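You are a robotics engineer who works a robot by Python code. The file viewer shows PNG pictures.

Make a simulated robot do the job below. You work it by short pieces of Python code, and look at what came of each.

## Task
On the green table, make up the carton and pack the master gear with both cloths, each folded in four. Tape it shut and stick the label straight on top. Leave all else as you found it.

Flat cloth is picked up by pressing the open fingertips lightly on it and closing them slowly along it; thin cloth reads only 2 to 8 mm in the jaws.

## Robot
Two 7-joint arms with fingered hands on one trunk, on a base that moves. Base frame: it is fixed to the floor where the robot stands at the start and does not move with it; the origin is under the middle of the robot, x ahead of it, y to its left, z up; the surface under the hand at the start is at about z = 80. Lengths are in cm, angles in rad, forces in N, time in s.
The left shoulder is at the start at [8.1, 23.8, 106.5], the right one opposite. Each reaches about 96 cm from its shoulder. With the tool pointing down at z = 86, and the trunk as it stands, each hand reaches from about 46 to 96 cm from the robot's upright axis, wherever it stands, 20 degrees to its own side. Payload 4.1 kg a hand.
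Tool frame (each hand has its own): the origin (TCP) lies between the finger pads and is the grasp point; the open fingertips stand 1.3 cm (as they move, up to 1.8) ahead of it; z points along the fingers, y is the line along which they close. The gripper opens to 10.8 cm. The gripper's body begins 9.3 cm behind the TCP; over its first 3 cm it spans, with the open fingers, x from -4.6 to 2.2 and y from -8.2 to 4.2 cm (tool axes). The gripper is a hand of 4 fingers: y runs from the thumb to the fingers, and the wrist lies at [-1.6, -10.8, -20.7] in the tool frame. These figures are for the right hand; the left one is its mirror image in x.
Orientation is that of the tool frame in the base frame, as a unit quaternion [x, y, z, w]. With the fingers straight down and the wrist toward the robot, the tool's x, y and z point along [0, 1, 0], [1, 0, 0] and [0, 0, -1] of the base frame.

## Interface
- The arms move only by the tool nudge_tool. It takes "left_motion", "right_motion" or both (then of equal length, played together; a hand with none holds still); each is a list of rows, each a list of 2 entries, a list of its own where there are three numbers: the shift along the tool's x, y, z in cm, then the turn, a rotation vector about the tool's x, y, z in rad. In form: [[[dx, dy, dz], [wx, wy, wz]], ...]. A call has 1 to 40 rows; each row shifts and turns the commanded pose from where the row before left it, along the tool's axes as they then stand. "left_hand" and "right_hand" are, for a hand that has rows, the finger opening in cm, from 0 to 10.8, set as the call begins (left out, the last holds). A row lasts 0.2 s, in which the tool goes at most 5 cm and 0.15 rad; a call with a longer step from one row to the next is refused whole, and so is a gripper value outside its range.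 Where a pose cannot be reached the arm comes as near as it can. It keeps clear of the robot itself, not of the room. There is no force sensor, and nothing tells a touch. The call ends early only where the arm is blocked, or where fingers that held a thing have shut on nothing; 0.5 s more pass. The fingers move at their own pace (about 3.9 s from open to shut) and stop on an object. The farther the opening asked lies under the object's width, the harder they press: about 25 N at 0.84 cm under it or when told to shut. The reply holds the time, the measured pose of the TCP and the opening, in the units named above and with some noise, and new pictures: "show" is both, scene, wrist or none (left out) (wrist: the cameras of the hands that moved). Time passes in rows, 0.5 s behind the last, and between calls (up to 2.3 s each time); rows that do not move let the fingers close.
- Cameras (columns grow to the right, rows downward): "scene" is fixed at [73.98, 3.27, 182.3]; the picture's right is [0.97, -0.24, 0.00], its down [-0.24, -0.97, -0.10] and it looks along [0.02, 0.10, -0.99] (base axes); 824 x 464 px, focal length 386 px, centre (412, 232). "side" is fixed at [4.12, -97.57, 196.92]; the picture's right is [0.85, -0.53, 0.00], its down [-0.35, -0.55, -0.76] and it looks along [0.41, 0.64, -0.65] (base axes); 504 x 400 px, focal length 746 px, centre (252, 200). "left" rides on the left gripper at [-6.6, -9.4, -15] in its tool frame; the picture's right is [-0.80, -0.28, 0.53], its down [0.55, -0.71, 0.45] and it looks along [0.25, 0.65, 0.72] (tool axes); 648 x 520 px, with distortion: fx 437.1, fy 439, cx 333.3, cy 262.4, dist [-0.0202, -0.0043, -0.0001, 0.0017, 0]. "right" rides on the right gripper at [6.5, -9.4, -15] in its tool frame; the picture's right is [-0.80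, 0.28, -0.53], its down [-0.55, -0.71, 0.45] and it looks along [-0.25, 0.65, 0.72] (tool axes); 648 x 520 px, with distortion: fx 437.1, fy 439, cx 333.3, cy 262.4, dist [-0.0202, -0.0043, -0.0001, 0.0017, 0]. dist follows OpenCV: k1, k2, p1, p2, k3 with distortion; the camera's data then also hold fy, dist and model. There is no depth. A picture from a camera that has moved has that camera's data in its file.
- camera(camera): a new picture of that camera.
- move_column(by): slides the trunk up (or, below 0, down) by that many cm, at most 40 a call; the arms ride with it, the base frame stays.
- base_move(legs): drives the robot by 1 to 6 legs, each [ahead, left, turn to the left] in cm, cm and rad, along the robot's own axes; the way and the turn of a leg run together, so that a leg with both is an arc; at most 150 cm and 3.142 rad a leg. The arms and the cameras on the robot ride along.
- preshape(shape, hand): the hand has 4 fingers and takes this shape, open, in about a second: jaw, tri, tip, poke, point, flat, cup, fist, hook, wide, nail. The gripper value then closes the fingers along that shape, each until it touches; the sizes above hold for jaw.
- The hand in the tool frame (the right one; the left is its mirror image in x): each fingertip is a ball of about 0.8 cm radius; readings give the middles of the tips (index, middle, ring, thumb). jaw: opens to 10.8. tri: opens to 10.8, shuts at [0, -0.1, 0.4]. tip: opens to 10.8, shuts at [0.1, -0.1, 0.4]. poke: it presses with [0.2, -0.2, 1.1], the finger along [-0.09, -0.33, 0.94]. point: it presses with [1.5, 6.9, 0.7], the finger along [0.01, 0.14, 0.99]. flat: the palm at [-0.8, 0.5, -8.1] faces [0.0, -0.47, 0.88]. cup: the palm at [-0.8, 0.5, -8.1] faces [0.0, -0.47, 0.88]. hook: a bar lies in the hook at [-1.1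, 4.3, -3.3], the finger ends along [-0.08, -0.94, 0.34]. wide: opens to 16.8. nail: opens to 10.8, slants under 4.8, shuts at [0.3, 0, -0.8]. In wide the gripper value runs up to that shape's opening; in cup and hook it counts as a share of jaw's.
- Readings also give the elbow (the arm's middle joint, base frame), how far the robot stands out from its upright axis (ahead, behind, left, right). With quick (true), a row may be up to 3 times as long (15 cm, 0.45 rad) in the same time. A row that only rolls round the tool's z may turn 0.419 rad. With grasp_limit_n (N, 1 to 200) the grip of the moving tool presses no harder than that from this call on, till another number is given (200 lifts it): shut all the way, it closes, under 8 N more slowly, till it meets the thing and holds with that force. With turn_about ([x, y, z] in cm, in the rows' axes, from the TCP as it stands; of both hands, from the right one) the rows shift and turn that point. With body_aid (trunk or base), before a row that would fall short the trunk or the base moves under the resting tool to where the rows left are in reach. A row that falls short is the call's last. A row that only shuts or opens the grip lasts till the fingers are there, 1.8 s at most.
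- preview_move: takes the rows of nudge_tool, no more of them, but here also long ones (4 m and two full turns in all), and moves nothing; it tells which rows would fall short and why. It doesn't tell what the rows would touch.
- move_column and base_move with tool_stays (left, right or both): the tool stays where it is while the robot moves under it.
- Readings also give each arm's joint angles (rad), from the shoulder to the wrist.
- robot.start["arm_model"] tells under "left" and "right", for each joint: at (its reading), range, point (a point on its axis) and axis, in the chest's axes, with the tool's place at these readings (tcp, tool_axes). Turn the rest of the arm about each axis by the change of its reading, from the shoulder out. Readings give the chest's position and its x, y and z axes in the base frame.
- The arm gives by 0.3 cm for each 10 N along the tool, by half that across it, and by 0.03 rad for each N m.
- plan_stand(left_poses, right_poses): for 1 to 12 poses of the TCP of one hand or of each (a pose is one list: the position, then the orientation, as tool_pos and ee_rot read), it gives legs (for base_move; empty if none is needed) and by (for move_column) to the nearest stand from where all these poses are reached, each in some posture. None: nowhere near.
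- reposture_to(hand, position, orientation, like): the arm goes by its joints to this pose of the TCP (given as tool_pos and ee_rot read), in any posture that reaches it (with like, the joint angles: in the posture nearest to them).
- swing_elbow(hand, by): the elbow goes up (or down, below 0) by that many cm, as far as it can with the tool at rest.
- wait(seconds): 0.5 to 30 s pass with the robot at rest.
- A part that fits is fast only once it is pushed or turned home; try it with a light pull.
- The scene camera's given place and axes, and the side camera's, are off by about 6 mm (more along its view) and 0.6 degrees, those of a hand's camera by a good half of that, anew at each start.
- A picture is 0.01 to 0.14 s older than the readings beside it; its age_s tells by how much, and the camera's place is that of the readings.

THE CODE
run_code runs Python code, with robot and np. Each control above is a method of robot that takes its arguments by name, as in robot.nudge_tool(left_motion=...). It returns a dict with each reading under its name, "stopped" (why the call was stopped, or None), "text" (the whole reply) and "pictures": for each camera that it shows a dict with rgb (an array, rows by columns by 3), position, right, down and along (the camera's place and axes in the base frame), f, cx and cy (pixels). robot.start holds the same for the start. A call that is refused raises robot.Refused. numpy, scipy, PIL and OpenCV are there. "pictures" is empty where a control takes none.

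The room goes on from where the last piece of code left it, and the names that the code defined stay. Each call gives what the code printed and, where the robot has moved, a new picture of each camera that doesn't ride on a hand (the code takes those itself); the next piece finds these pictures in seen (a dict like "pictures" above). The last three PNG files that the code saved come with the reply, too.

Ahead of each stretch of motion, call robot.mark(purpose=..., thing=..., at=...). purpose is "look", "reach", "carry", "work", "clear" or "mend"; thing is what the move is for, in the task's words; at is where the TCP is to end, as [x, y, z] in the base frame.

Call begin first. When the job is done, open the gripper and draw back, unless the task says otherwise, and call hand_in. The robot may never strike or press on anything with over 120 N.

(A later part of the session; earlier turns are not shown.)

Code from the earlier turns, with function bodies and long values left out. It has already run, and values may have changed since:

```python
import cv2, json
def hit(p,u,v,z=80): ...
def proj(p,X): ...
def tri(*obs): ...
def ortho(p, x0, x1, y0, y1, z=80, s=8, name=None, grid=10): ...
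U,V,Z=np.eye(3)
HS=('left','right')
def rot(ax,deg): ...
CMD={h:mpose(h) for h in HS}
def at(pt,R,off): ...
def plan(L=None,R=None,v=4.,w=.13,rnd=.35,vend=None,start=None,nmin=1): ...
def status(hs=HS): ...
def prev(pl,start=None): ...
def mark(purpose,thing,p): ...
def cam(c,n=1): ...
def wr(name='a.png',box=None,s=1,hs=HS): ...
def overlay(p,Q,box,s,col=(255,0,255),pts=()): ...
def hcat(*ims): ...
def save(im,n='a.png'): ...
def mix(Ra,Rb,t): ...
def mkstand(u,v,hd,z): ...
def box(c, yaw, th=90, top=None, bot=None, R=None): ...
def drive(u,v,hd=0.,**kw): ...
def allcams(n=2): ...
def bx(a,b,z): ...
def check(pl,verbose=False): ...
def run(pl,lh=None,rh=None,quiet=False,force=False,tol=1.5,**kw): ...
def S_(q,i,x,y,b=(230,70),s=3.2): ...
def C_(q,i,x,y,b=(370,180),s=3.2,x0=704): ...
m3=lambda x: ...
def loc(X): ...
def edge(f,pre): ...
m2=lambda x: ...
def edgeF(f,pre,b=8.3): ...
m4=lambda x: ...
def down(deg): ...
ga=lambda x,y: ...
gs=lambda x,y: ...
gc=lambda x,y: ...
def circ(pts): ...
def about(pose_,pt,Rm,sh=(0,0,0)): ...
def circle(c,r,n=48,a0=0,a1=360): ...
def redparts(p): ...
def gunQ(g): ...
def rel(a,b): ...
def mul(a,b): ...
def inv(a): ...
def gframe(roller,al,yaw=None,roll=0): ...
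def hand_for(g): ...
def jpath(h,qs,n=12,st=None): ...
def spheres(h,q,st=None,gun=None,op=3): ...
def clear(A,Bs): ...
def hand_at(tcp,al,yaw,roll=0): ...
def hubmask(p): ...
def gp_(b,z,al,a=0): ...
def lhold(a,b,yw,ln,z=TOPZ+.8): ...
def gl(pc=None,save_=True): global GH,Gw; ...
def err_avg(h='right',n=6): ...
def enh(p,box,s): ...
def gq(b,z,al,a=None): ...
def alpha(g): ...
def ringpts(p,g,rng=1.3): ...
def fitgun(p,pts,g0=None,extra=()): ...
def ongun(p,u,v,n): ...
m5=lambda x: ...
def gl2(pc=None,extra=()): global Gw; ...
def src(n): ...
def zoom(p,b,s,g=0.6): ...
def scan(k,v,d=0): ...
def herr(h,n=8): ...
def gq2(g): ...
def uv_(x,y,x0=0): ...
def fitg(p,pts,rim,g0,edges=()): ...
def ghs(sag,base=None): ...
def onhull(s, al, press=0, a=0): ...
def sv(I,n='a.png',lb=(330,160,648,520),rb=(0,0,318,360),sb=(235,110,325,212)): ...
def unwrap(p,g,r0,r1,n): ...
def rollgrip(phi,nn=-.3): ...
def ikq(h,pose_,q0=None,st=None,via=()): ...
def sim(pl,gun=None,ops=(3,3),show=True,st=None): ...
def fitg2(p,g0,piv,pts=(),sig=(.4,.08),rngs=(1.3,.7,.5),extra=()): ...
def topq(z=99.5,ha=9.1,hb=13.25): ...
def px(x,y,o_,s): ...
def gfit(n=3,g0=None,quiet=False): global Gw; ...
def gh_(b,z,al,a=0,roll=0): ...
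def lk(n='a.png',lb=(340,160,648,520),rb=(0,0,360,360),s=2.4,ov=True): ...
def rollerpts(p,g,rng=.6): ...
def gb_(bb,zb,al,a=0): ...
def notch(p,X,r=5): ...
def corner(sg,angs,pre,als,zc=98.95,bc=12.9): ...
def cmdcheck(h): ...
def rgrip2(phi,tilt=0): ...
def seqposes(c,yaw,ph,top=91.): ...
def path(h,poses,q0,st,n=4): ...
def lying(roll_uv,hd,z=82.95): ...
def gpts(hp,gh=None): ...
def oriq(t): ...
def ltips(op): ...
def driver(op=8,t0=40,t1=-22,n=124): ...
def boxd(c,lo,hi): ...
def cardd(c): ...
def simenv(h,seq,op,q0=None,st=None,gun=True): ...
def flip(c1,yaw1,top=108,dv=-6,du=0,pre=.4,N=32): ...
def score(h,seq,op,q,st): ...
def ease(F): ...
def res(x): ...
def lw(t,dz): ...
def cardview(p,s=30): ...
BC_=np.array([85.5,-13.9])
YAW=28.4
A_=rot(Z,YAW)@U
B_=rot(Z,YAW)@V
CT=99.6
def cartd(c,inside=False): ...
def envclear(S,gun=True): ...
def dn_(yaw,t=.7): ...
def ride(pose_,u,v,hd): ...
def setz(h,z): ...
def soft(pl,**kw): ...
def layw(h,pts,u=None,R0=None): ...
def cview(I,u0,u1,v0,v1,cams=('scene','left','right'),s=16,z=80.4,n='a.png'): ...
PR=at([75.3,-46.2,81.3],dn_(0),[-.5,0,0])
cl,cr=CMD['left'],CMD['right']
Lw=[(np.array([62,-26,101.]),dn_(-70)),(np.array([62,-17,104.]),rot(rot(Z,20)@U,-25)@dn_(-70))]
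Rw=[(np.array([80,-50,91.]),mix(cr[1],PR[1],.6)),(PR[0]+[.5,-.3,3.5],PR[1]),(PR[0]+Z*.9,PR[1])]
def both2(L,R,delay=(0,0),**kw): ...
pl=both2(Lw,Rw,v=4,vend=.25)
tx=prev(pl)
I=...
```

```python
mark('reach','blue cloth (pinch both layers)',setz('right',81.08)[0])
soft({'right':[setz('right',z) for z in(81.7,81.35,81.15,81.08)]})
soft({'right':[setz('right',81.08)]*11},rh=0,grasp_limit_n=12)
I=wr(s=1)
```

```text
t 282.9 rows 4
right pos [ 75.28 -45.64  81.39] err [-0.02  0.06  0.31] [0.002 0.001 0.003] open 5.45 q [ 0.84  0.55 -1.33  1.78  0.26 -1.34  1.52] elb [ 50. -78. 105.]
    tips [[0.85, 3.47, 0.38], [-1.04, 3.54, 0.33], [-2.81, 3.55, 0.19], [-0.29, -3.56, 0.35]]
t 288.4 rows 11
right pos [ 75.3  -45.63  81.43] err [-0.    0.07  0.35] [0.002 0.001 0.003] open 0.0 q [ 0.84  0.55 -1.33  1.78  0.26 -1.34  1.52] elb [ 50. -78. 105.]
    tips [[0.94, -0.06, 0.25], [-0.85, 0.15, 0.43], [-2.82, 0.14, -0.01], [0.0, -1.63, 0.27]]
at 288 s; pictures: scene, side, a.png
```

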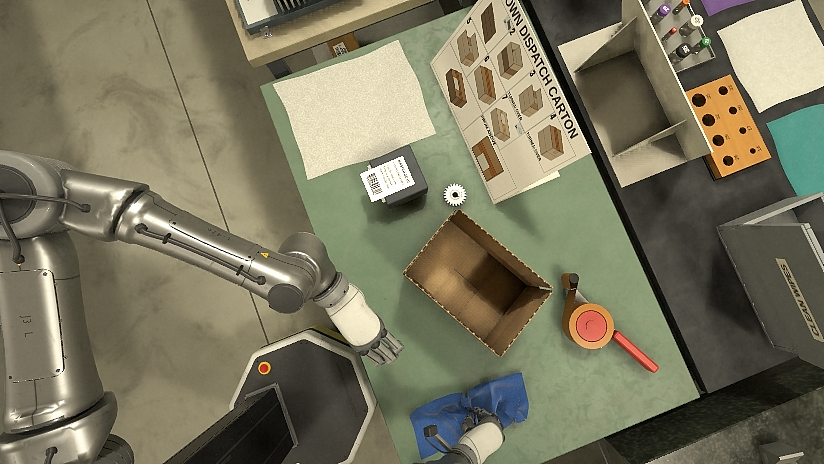

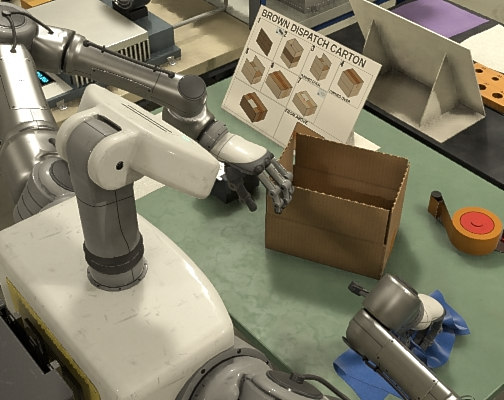

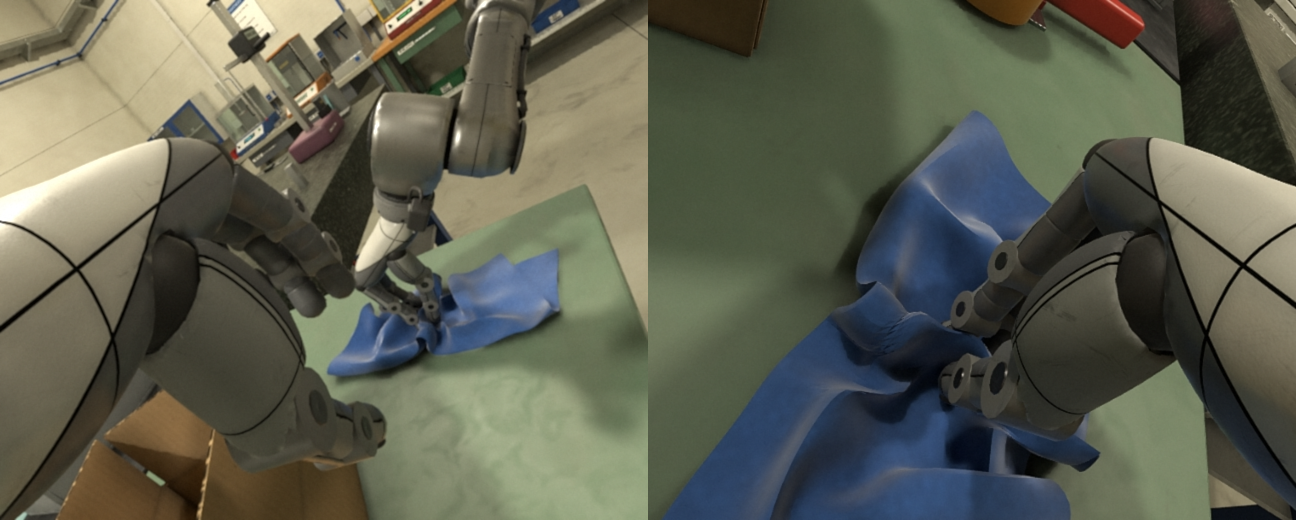

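```python
mark('work','blue cloth (lift it folded in four)',setz('right',100)[0])
soft(plan(R=[setz('right',100)],v=2.2))
I=allcams(2)
save(hcat(zoom(I['left'],(300,60,600,400),2.4,.7),zoom(I['right'],(100,180,500,520),2.4,.7)),'a.png')
```

```text
t 291.1 rows 11
right pos [ 75.25 -45.61  99.95] err [-0.05  0.09 -0.05] [-0.006  0.001 -0.   ] open 0.0 q [ 1.06  0.65 -1.14  2.07  0.58 -1.66  1.48] elb [ 55. -80. 114.]
    tips [[0.94, -0.06, 0.25], [-1.05, 0.21, 0.48], [-2.82, 0.14, -0.01], [0.01, -1.64, 0.34]]
at 292 s; pictures: scene, side, a.png
```

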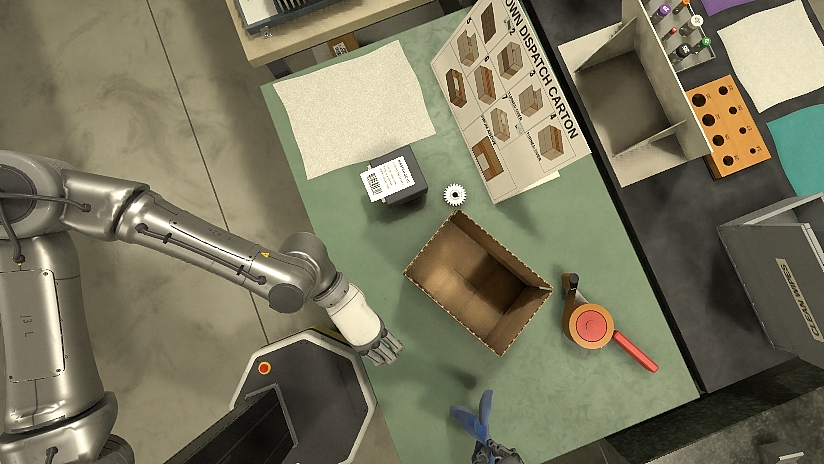

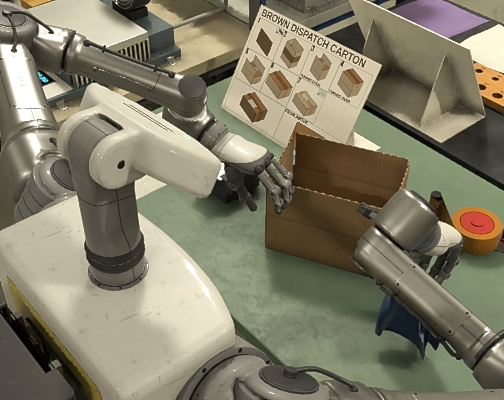

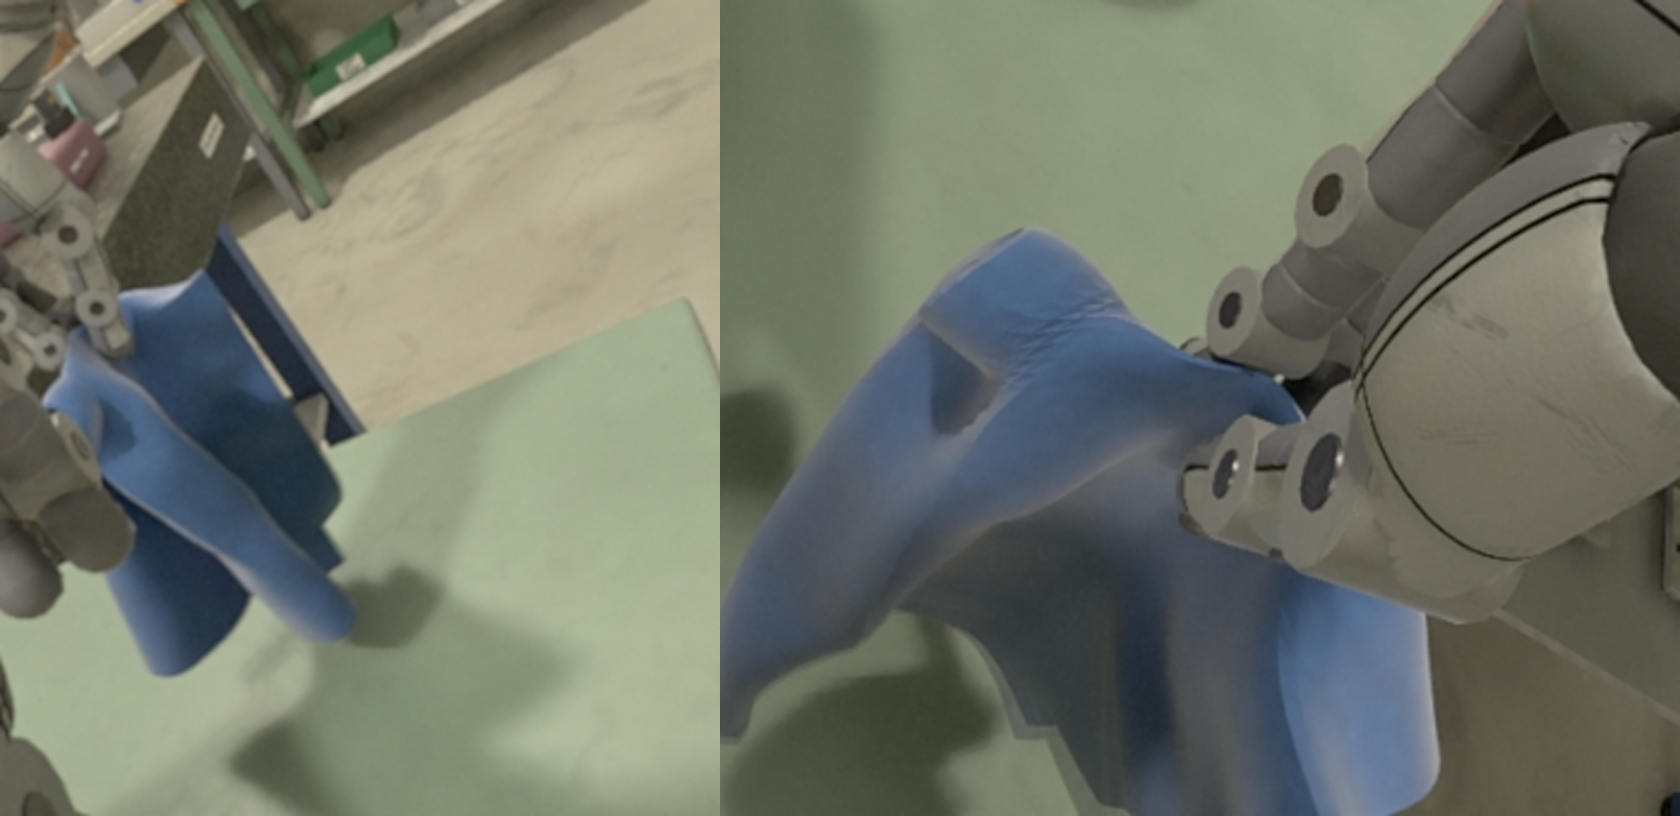

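```python
def cartd(c):
    l=(c-[*BC_,0])@rot(Z,YAW)
    return min(boxd(l,[-9.15,-13.4,80],[-8.8,13.4,CT]),boxd(l,[8.8,-13.4,80],[9.15,13.4,CT]),boxd(l,[-9.15,-13.4,80],[9.15,-13,CT]),boxd(l,[-9.15,13,80],[9.15,13.4,CT]))
ps=cam('scene',4)
Q=box([*BC_,85.5],YAW,90,0,90); Q={k:v for k,v in Q.items() if k[0]=='t'}
save(overlay(ps,Q,np.array([385,195,575,380]),4))
def inlay(sg,pts,a=.3,roll=5,h='right'):
    o_=[]
    for b,z,ln in pts:
        R=dn_(YAW+90*sg); R=R@rot(V,(-roll if h=='right' else roll)); R=rot(A_,-ln*sg)@R
        o_.append(at(bx(a,b*sg,z),R,[-.5 if h=='right' else .5,-.6,0]))
    return o_
LAY=[(-2,121,0),(-3,104,0),(-9.5,100.5,0),(-9,97.3,0),(-4,92.5,3),(1.5,87.5,7),(6,84.5,10)]
Wl=inlay(1,LAY); print([w[1][:,2].round(2) for w in Wl[-1:]], (Wl[0][1]@[6.5,-9.4,-15]@rot(Z,YAW)).round(1))
NB=(22,-13,0); st=mkstand(22.5,-13,0,126)
up=(np.array([75.3,-43,120.5]),dn_(45)); pl0=plan(R=[(CMD['right'][0]+Z*9,dn_(8)),up],v=4); q=simenv('right',pl0['right'],0)
s2={'right':ride(up,*NB)}; print(s2['right'][0])
pl=plan(R=Wl,v=3,start=s2); print(len(pl['right'])); simenv('right',pl['right'],1,q,st)
```

```text
[array([ 0.15, -0.1 , -0.98])] [-7.8 -9.6 14.3]
right err 0.0 margin (0.38, 6, 0) {'disp': (56.0, 'cam', 0), 'card': (54.4, 'fing', 0), 'table': (20.7, 'thumb', 0), 'gun': (29.7, 'fing', 0), 'carton': (15.8, 'fing', 0)} q [ 1.5   0.89 -1.06  2.01  1.35 -1.21  0.71]
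[ 83.97713212 -15.06203625 120.5       ]
27
right err 0.0 margin (0.51, 6, 10) {'disp': (13.3, 'fing', 26), 'card': (15.6, 'fing', 26), 'table': (2.7, 'fing', 26), 'gun': (14.5, 'fing', 19), 'carton': (-1.0, 'cam', 26)} q [ 1.11  0.4  -1.22  1.46  1.51 -1.14 -0.96]
at 294 s; pictures: a.png
```

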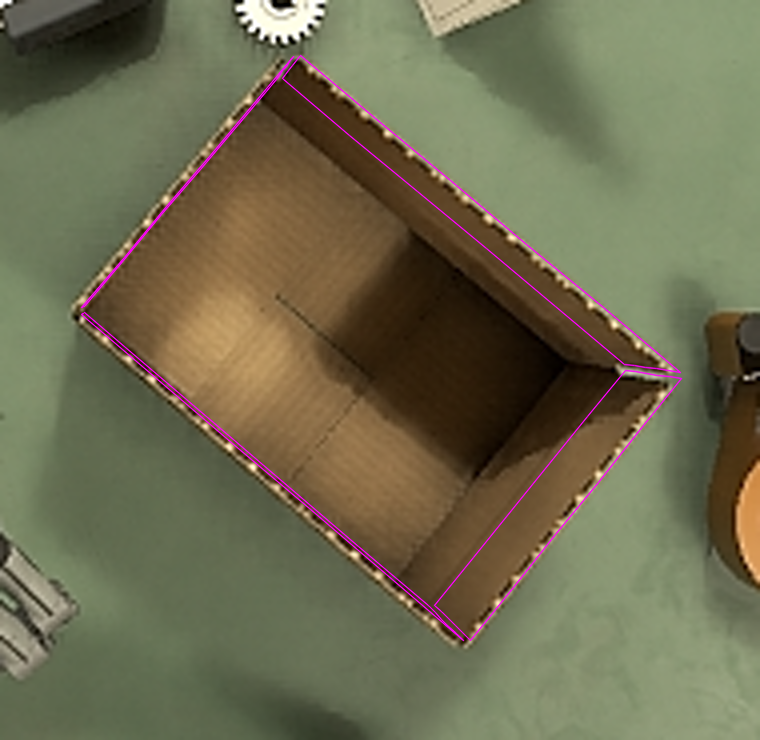

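```python
BC_=bx(-.05,.15,0)[:2]
Wl=inlay(1,LAY,roll=-5); pl=plan(R=Wl,v=3,start=s2); simenv('right',pl['right'],1,q,st)
mark('carry','blue cloth (to the carton)',Wl[0][0])
soft(pl0)
drive(*NB)
soft(plan(R=[Wl[0]],v=3,w=.14))
I=allcams(2)
save(hcat(zoom(I['left'],(0,0,648,520),1.4,.7),zoom(I['right'],(0,0,648,520),1.4,.7)),'a.png')
```

```text
right err 0.0 margin (0.36, 6, 10) {'disp': (12.6, 'fing', 26), 'card': (15.7, 'fing', 26), 'table': (2.6, 'fing', 26), 'gun': (14.5, 'fing', 19), 'carton': (0.2, 'thumb', 18)} q [ 1.17  0.32 -1.23  1.26  1.67 -1.26 -0.99]
t 295.9 rows 9
right pos [ 75.35 -42.84 120.5 ] err [ 0.05  0.16 -0.  ] [-0.007 -0.001 -0.002] open 0.0 q [ 1.34  0.78 -0.83  2.01  1.25 -1.42  0.67] elb [ 57. -81. 127.]
    tips [[0.94, -0.06, 0.25], [-1.05, 0.21, 0.48], [-2.82, 0.14, -0.01], [0.01, -1.64, 0.34]]
base [ 21.536 -12.871   0.006] None t 298.6
left pos [ 70.42  11.5  103.98] err [-0.02  0.09 -0.03] [-0.     0.003  0.001] open 4.99 q [ 1.14  1.65 -1.36  2.23  2.68 -0.38 -1.27] elb [ 41.  47. 135.]
    tips [[-0.87, 3.36, 0.46], [0.82, 3.31, 0.38], [2.82, 3.28, -0.07], [0.3, -3.29, 0.28]]
right pos [ 83.82 -14.43 120.49] err [ 0.02  0.14 -0.01] [-0.002 -0.004 -0.003] open 0.0 q [ 1.34  0.78 -0.83  2.02  1.25 -1.42  0.67] elb [ 65. -53. 127.]
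    tips [[0.94, -0.06, 0.25], [-1.05, 0.21, 0.48], [-2.82, 0.14, -0.01], [0.01, -1.64, 0.34]]
t 301.6 rows 11
right pos [ 85.86 -14.99 121.06] err [-0.01  0.13  0.01] [-0.003  0.001 -0.005] open 0.0 q [ 1.46  0.53 -0.67  1.26  1.97 -1.81 -0.84] elb [ 69. -43. 129.]
    tips [[0.94, -0.06, 0.25], [-1.05, 0.21, 0.48], [-2.82, 0.14, -0.01], [0.01, -1.64, 0.34]]
at 302 s; pictures: scene, side, a.png
```

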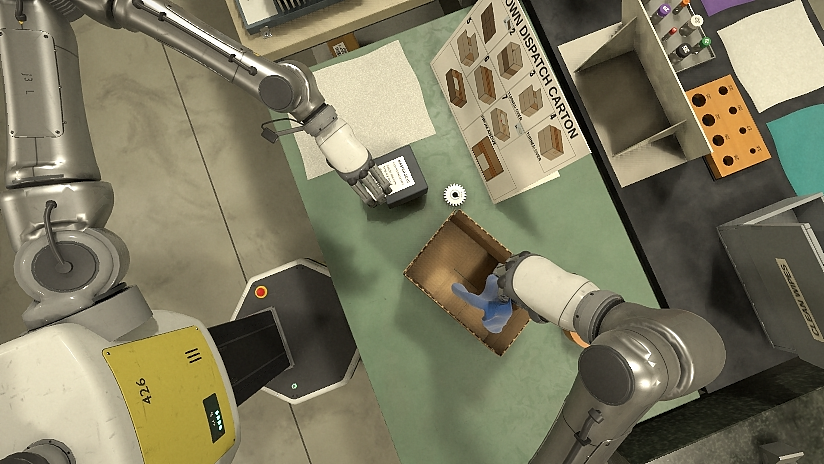

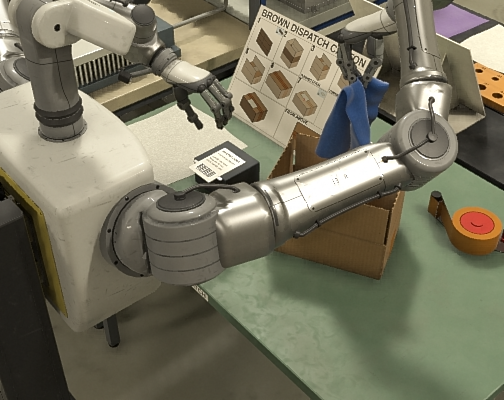

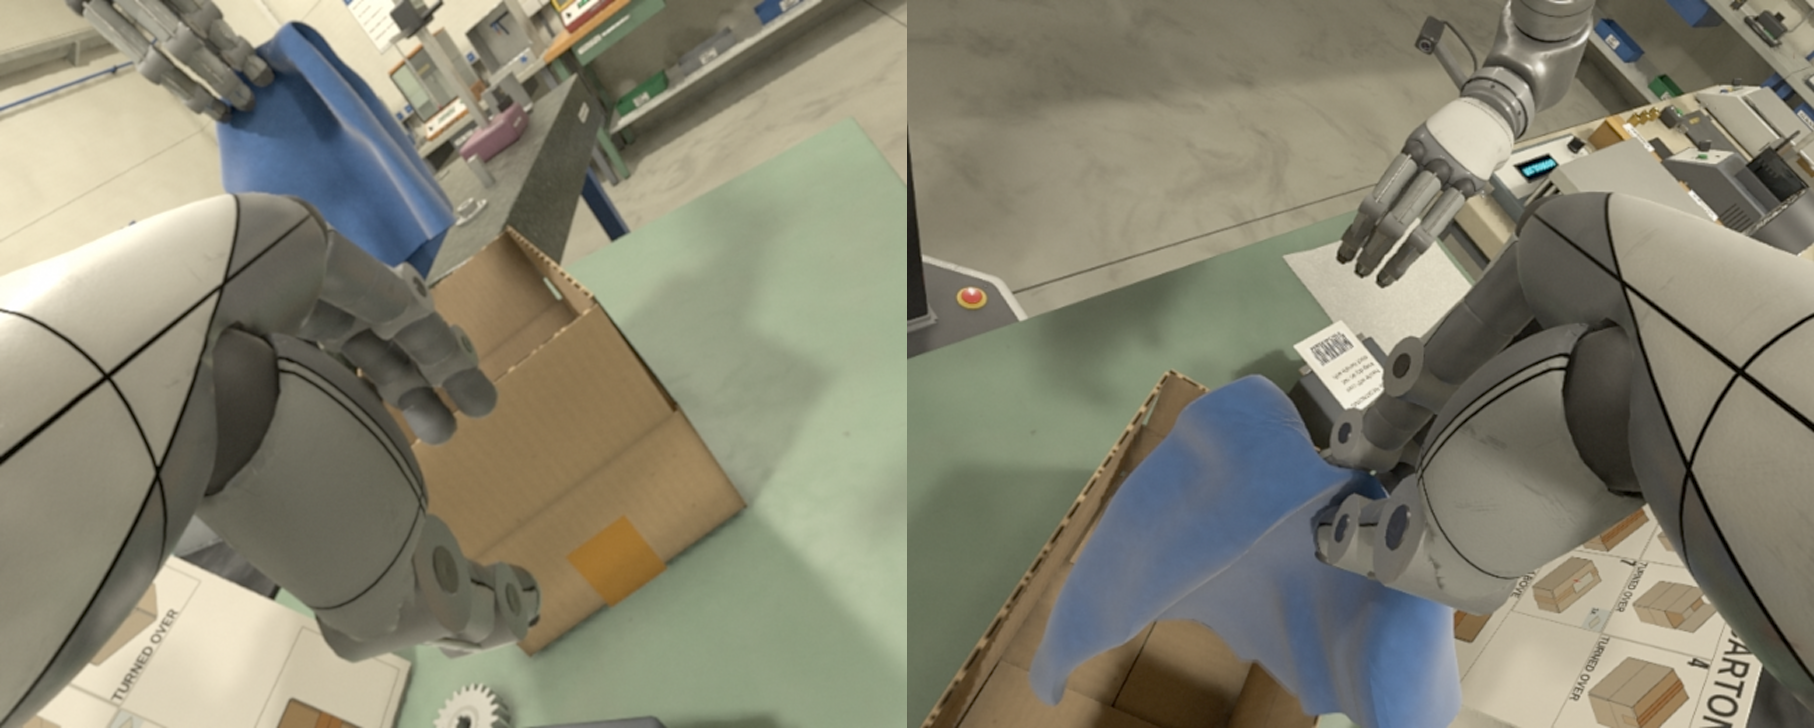

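```python
ps=I['scene']
for uv in((453,288),(493,333),(484,308)): print(uv,[loc(hit(ps,*uv,z)) for z in(103,106)])
print('tri',loc(tri((ps,493,333),(I['right'],(1050-907)/1.4,703/1.4))[0] if isinstance(tri((ps,493,333),(I['right'],(1050-907)/1.4,703/1.4)),tuple) else tri((ps,493,333),(I['right'],(1050-907)/1.4,703/1.4))))
save(hcat(zoom(ps,(430,240,560,370),6,.7),zoom(I['side'],(290,50,420,180),6,.7)))
```

```text
(453, 288) [array([ -4.86,   3.43, 103.  ]), array([ -4.94,   3.76, 106.  ])]
(493, 333) [array([ -6.52,  -8.2 , 103.  ]), array([ -6.53,  -7.41, 106.  ])]
(484, 308) [array([ -3.91,  -3.77, 103.  ]), array([ -4.02,  -3.15, 106.  ])]
tri [ -5.75  -7.8  104.62]
at 302 s; pictures: a.png
```

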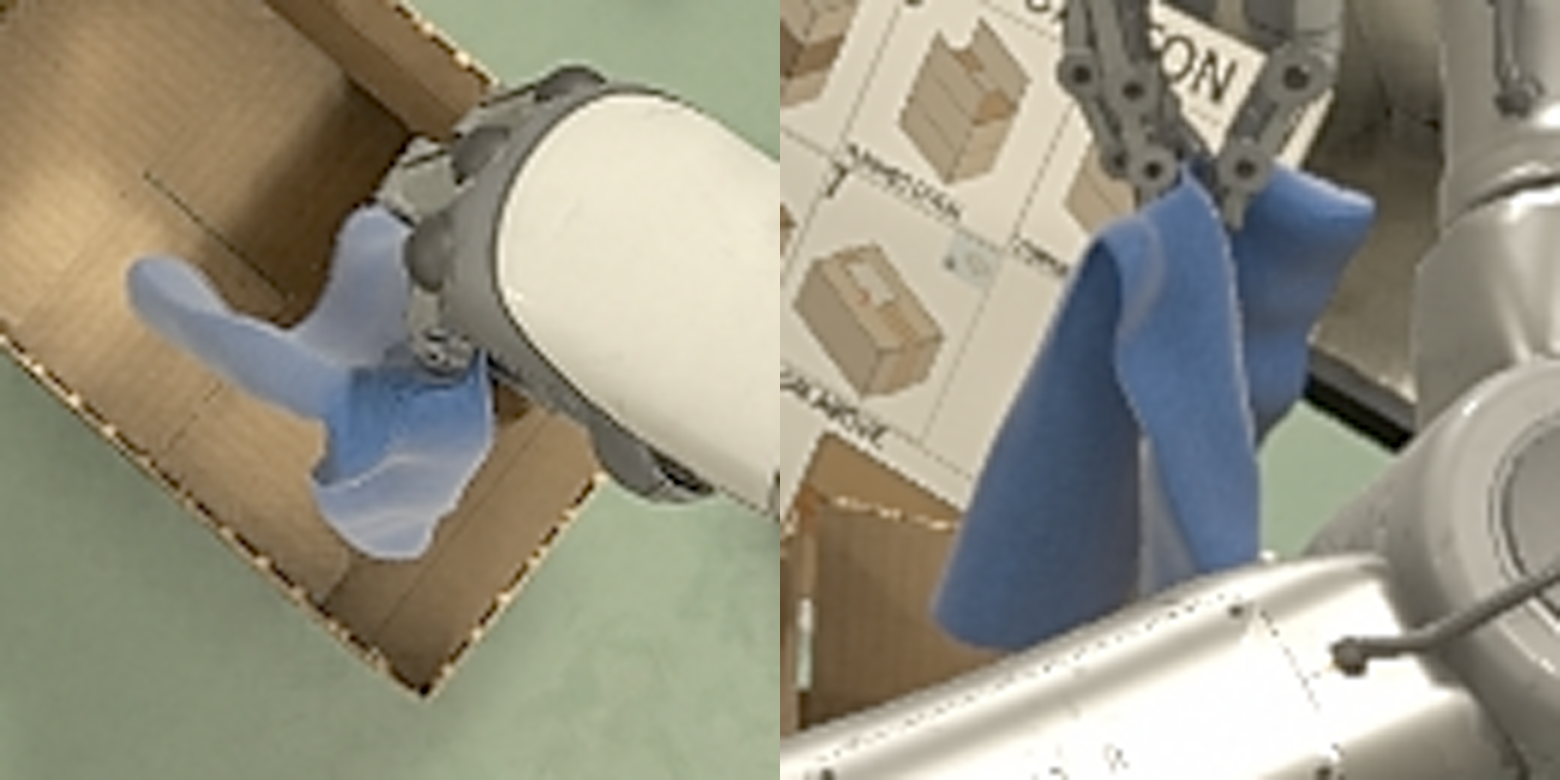

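```python
import inspect
status()
print(CMD)
print([w[0] for w in Wl])
```

```text
left pos [ 70.42  11.51 103.98] err [-0.02  0.1  -0.03] [-0.     0.003  0.001] open 4.99 q [ 1.14  1.65 -1.36  2.23  2.68 -0.38 -1.27] elb [ 41.  47. 135.]
    tips [[-0.87, 3.36, 0.46], [0.82, 3.31, 0.38], [2.82, 3.28, -0.07], [0.3, -3.29, 0.28]]
right pos [ 85.86 -14.99 121.06] err [-0.01  0.13  0.01] [-0.003  0.001 -0.005] open 0.0 q [ 1.46  0.53 -0.67  1.26  1.97 -1.81 -0.84] elb [ 69. -43. 129.]
    tips [[0.94, -0.06, 0.25], [-1.05, 0.21, 0.48], [-2.82, 0.14, -0.01], [0.01, -1.64, 0.34]]
{'left': (array([ 70.43897195,  11.40494011, 104.0054554 ]), array([[ 0.93882867,  0.31031219,  0.1493555 ],
       [ 0.34438454, -0.84604543, -0.40694769],
       [ 0.00008071,  0.43348989, -0.90115843]])), 'right': (array([ 85.8765663 , -15.11806953, 121.05090482]), array([[-0.87579481, -0.47558871, -0.08245501],
       [-0.47475095,  0.87958292, -0.03074761],
       [ 0.08714924,  0.012217  , -0.99612035]]))}
[array([ 85.8765663 , -15.11806953, 121.05090482]), array([ 86.35219051, -15.9977181 , 104.05090482]), array([ 89.44374787, -21.71543382, 100.55090482]), array([ 89.20593576, -21.27560954,  97.35090482]), array([ 86.8269383 , -16.87574578,  92.51946369]), array([ 84.21105601, -12.03777269,  87.47747412]), array([82.07169964, -8.08111586, 84.44604278])]
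at 302 s; pictures: none, as the robot has not moved
```

```python
I=allcams(1)
save(hcat(I['scene']['rgb'],I['side']['rgb']),'a.png'); save(hcat(I['left']['rgb'],I['right']['rgb']),'b.png')
pl=plan(R=Wl[1:],v=2.5); print(len(pl['right'])); print(prev(pl)[:600])
```

```text
21
every row is in reach
right fingertips at the last pose, as now bent (base frame): [[81.8, 2.2, 84.2], [83.2, 3.6, 83.8], [84.7, 4.6, 84.1], [83.5, 1.6, 84.2]]
at 303 s; pictures: scene, side, a.png, b.png
```

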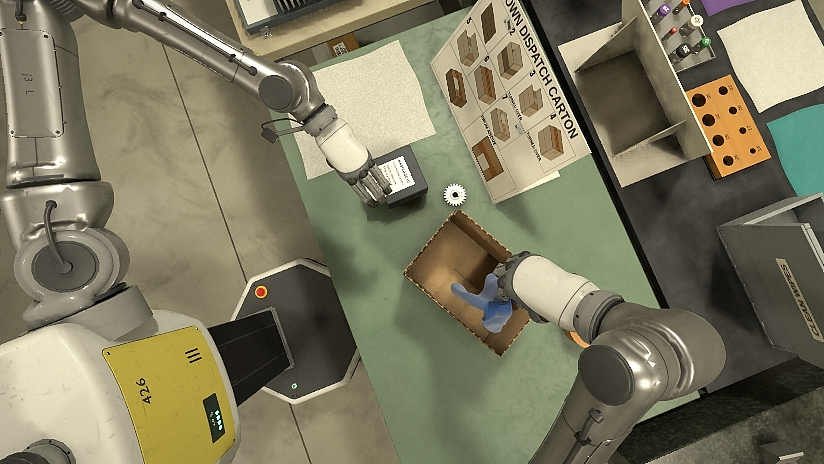

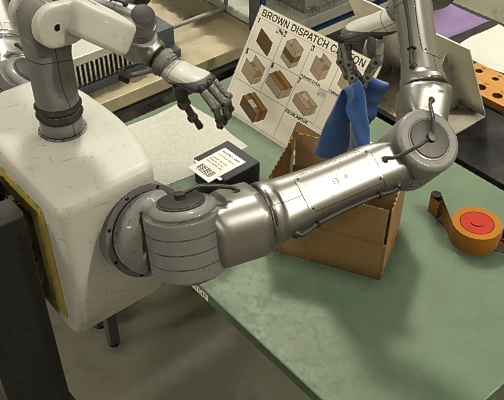

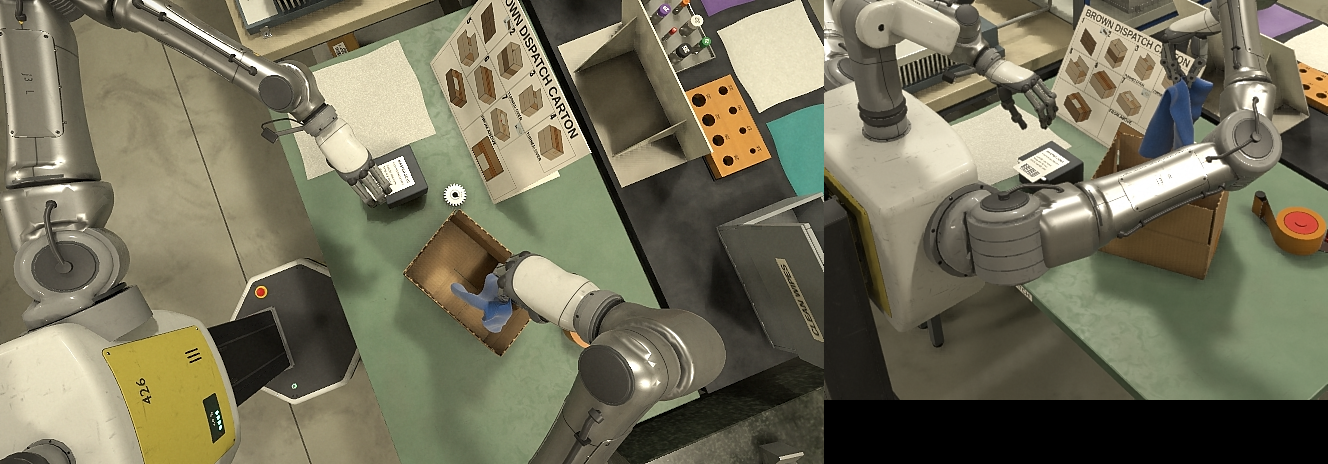

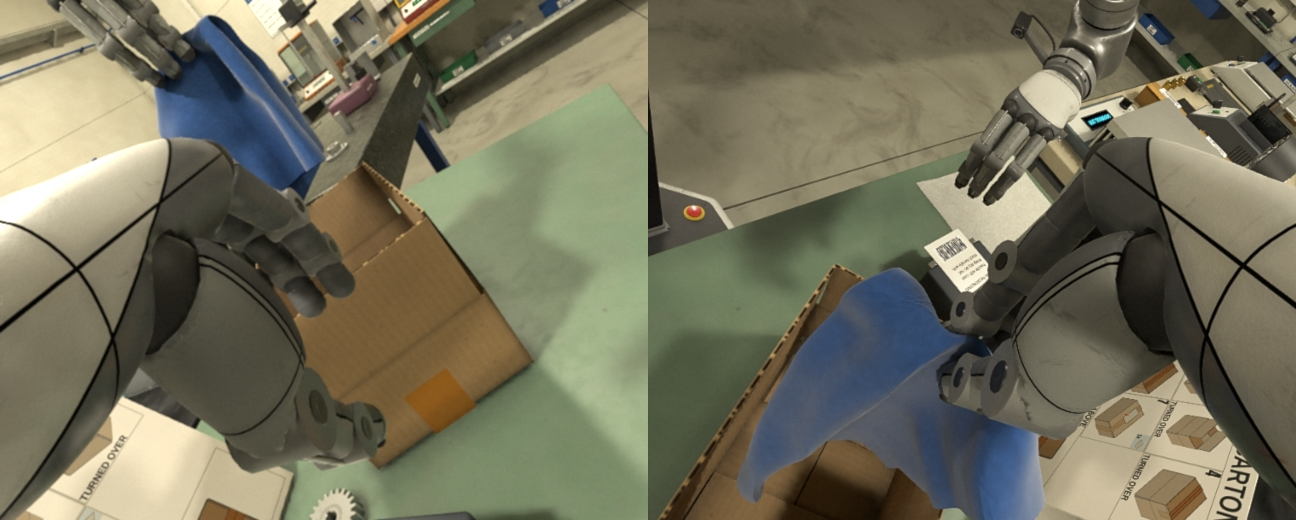

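```python
mark('carry','blue cloth',Wl[-1][0])
pl=plan(R=Wl[1:],v=2.5); P=pl['right']
k=int(np.argmin([np.linalg.norm(p-Wl[3][0]) for p,_ in P])); print(k,[p.round(1) for p,_ in P])
r=run(plan(R=Wl[1:4],v=2.8))
I=allcams(1)
save(hcat(zoom(I['scene'],(380,190,560,370),4),I['right']['rgb']),'a.png')
```

```text
11 [array([ 85.9, -15.2, 119.7]), array([ 86. , -15.3, 117.5]), array([ 86. , -15.4, 115.1]), array([ 86.1, -15.5, 112.7]), array([ 86.2, -15.7, 110.3]), array([ 86.3, -15.8, 107.9]), array([ 86.4, -16.1, 105.5]), array([ 87. , -17.1, 103.4]), array([ 88. , -19. , 102.2]), array([ 89. , -20.9, 101. ]), array([ 89.3, -21.5,  99. ]), array([ 88.9, -20.7,  96.8]), array([ 88.1, -19.2,  95.1]), array([ 87.3, -17.7,  93.4]), array([ 86.4, -16.1,  91.7]), array([ 85.6, -14.5,  90.1]), array([ 84.7, -13. ,  88.5]), array([ 83.8, -11.3,  86.9]), array([83. , -9.8, 85.8]), array([82.4, -8.7, 84.9]), array([82.1, -8.1, 84.4])]
t 305.6 rows 12
right pos [ 89.27 -21.21  97.35] err [ 0.06  0.06 -0.  ] [-0.003  0.001 -0.007] open 0.0 q [ 1.17  0.5  -0.8   1.14  1.78 -1.65 -1.23] elb [ 66. -45. 117.]
    tips [[0.94, -0.06, 0.25], [-1.05, 0.21, 0.48], [-2.82, 0.14, -0.01], [0.01, -1.64, 0.34]]
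at 306 s; pictures: scene, side, a.png
```

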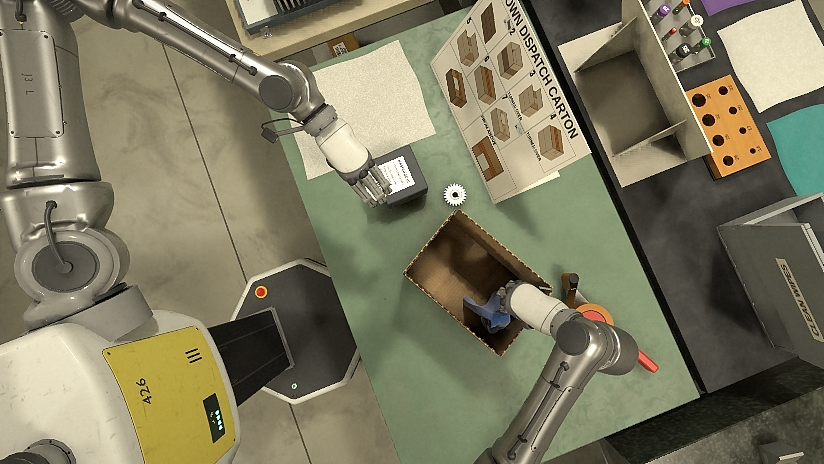

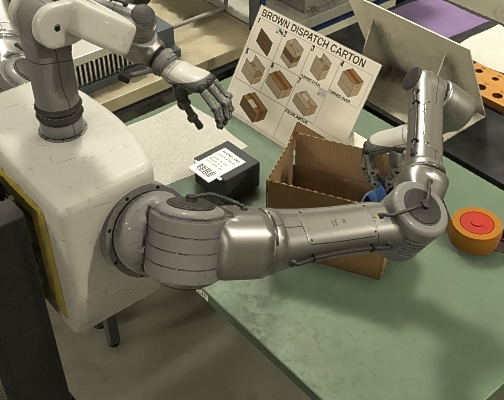

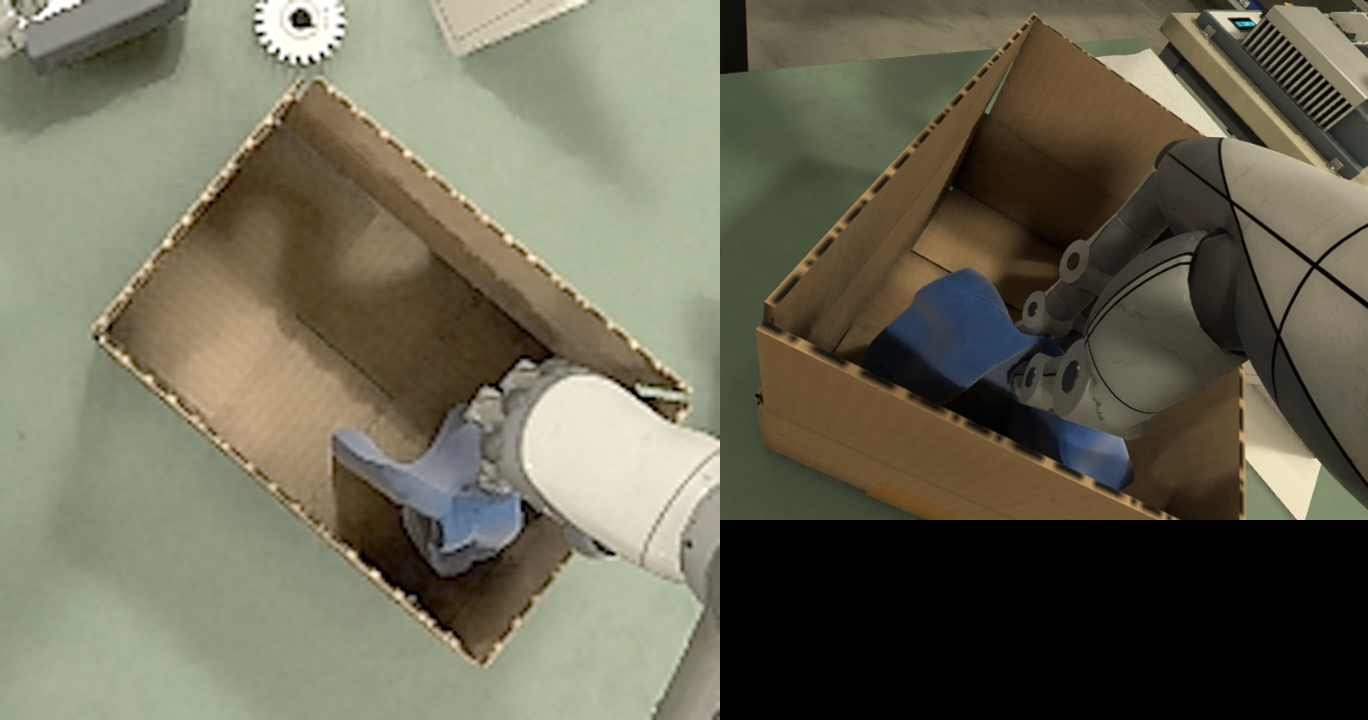

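```python
r=run(plan(R=Wl[4:],v=2.2))
I=allcams(1)
save(hcat(zoom(I['scene'],(380,190,560,370),4),zoom(I['right'],(0,0,648,520),1.3,.6)),'a.png')
```

```text
t 308.9 rows 11
right pos [82.24 -7.93 84.36] err [ 0.17  0.15 -0.09] [ 0.002 -0.005 -0.002] open 0.0 q [ 1.06  0.28 -1.03  1.26  1.48 -1.4  -1.  ] elb [ 65. -38. 110.]
    tips [[0.94, -0.06, 0.25], [-1.05, 0.21, 0.48], [-2.82, 0.14, -0.01], [0.01, -1.64, 0.34]]
at 309 s; pictures: scene, side, a.png
```

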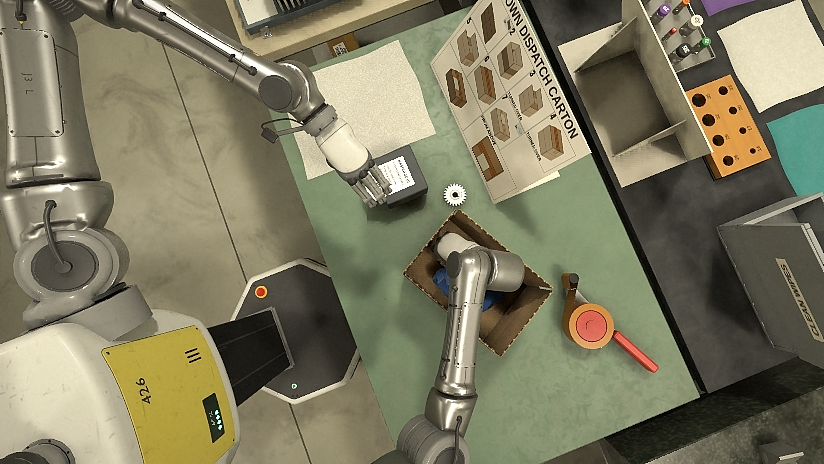

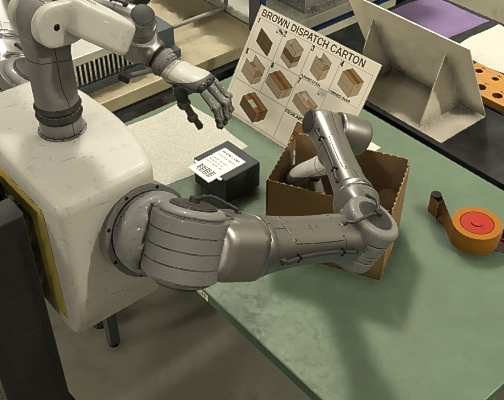

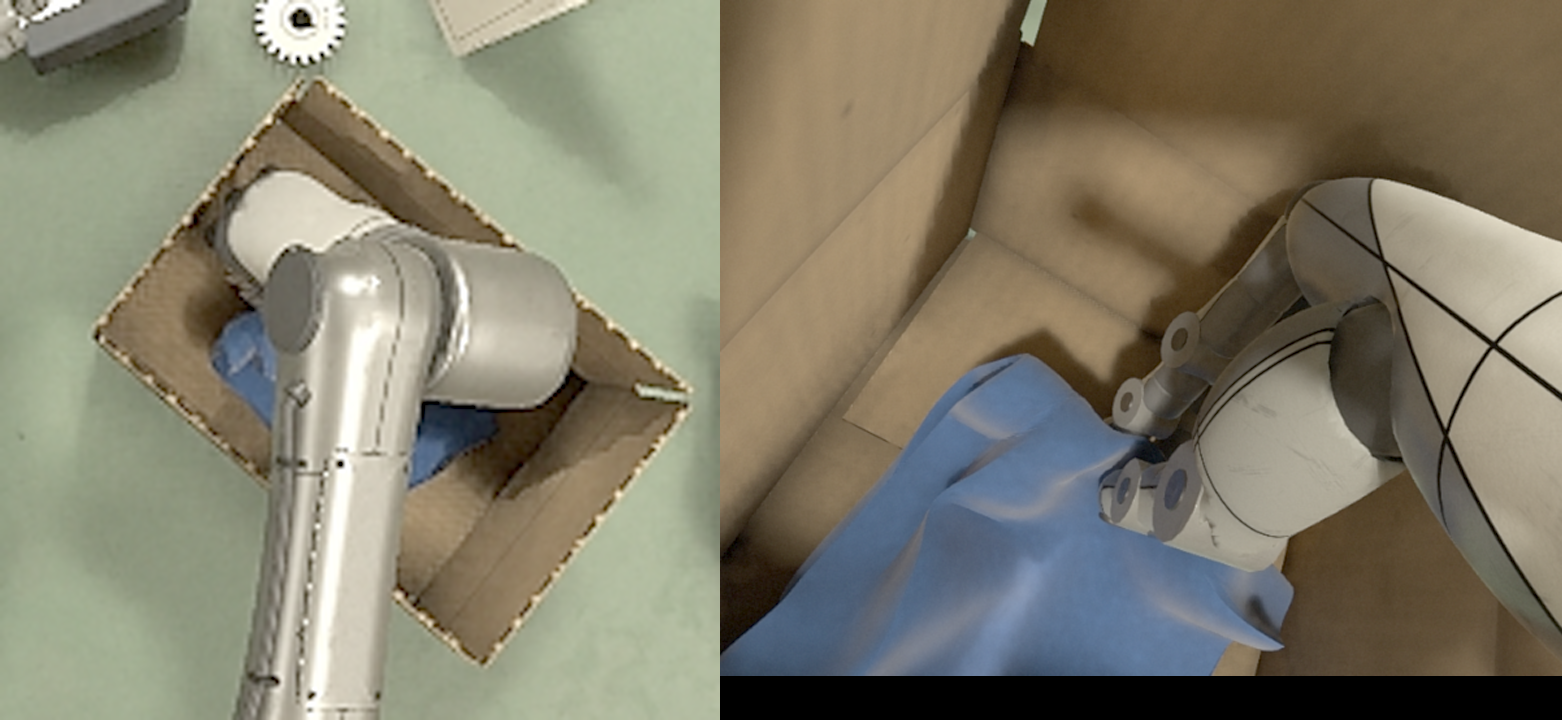

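```python
def cortho(p,z=81.5,s=22,a=(-11,11),b=(-16,16)):
    aa=a[1]-(np.arange(int((a[1]-a[0])*s))+.5)/s; bb=b[1]-(np.arange(int((b[1]-b[0])*s))+.5)/s
    AA,BB=np.meshgrid(aa,bb,indexing='ij')
    P=bx(0,0,z)+AA[...,None]*A_+BB[...,None]*B_
    uv=proj(p,P).astype(np.float32); im=cv2.remap(p['rgb'],uv[...,0],uv[...,1],cv2.INTER_CUBIC)
    im=(255*(im/255.)**.6).astype('uint8'); ov=im.copy()
    for x in range(-10,11,5):
        r=int((a[1]-x)*s); cv2.line(ov,(0,r),(im.shape[1],r),(255,0,0),1); cv2.putText(ov,str(x),(2,r-2),0,.45,(255,255,0),1)
    for y in range(-15,16,5):
        c=int((b[1]-y)*s); cv2.line(ov,(c,0),(c,im.shape[0]),(255,0,0),1); cv2.putText(ov,str(y),(c+2,12),0,.45,(255,255,0),1)
    return cv2.addWeighted(im,.6,ov,.4,0)
I=allcams(2)
save(hcat(cortho(I['scene']),cortho(I['right'],z=82)))
```

```text
at 309 s; pictures: a.png
```

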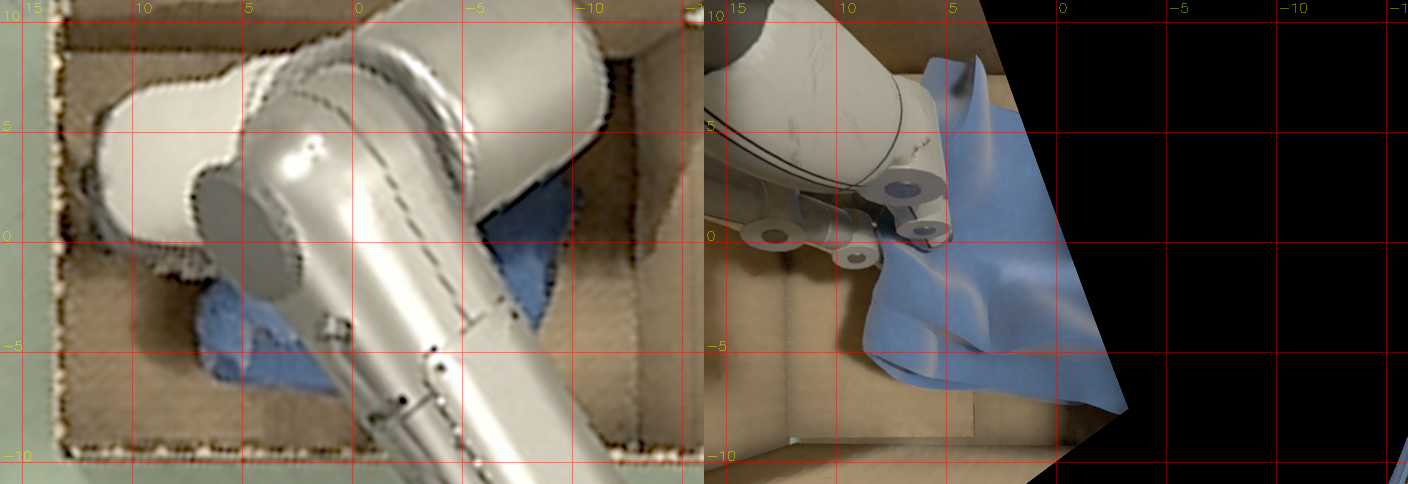

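```python
w1=inlay(1,[(6.3,83.4,10)],roll=-5)
w2=inlay(1,[(6.0,88,8),(3,104,3)],roll=-5)
simenv('right',plan(R=w1+w2)['right'],4)
mark('clear','blue cloth',w2[-1][0])
p1=plan(R=w1,v=.6,nmin=7)
r=run(p1,rh=4.0,grasp_limit_n=200)
r=run(plan(R=w2[:1],v=1.6))
I=allcams(1)
save(hcat(zoom(I['scene'],(380,190,560,370),4),zoom(I['right'],(0,0,648,520),1.3,.6)),'a.png')
```

```text
right err 0.0 margin (0.51, 6, 7) {'disp': (11.7, 'fing', 0), 'card': (15.8, 'fing', 0), 'table': (2.5, 'fing', 0), 'gun': (18.4, 'wrist', 0), 'carton': (0.4, 'fing', 0)} q [ 1.31  0.5  -0.96  1.4   1.88 -1.49 -0.91]
t 310.9 rows 7
right pos [82.13 -7.72 83.29] err [ 0.2   0.1  -0.06] [-0.001 -0.003 -0.002] open 3.97 q [ 1.05  0.26 -1.03  1.24  1.47 -1.39 -1.01] elb [ 64. -37. 110.]
    tips [[0.88, 2.73, 0.41], [-0.92, 2.75, 0.46], [-2.89, 2.85, -0.01], [-0.23, -2.86, 0.36]]
t 312.3 rows 5
right pos [82.21 -7.97 87.97] err [0.13 0.11 0.  ] [-0.006 -0.003 -0.002] open 3.92 q [ 1.08  0.3  -0.98  1.32  1.52 -1.45 -0.96] elb [ 65. -39. 111.]
    tips [[0.88, 2.73, 0.41], [-0.92, 2.75, 0.46], [-2.89, 2.85, -0.01], [-0.23, -2.86, 0.36]]
at 312 s; pictures: scene, side, a.png
```

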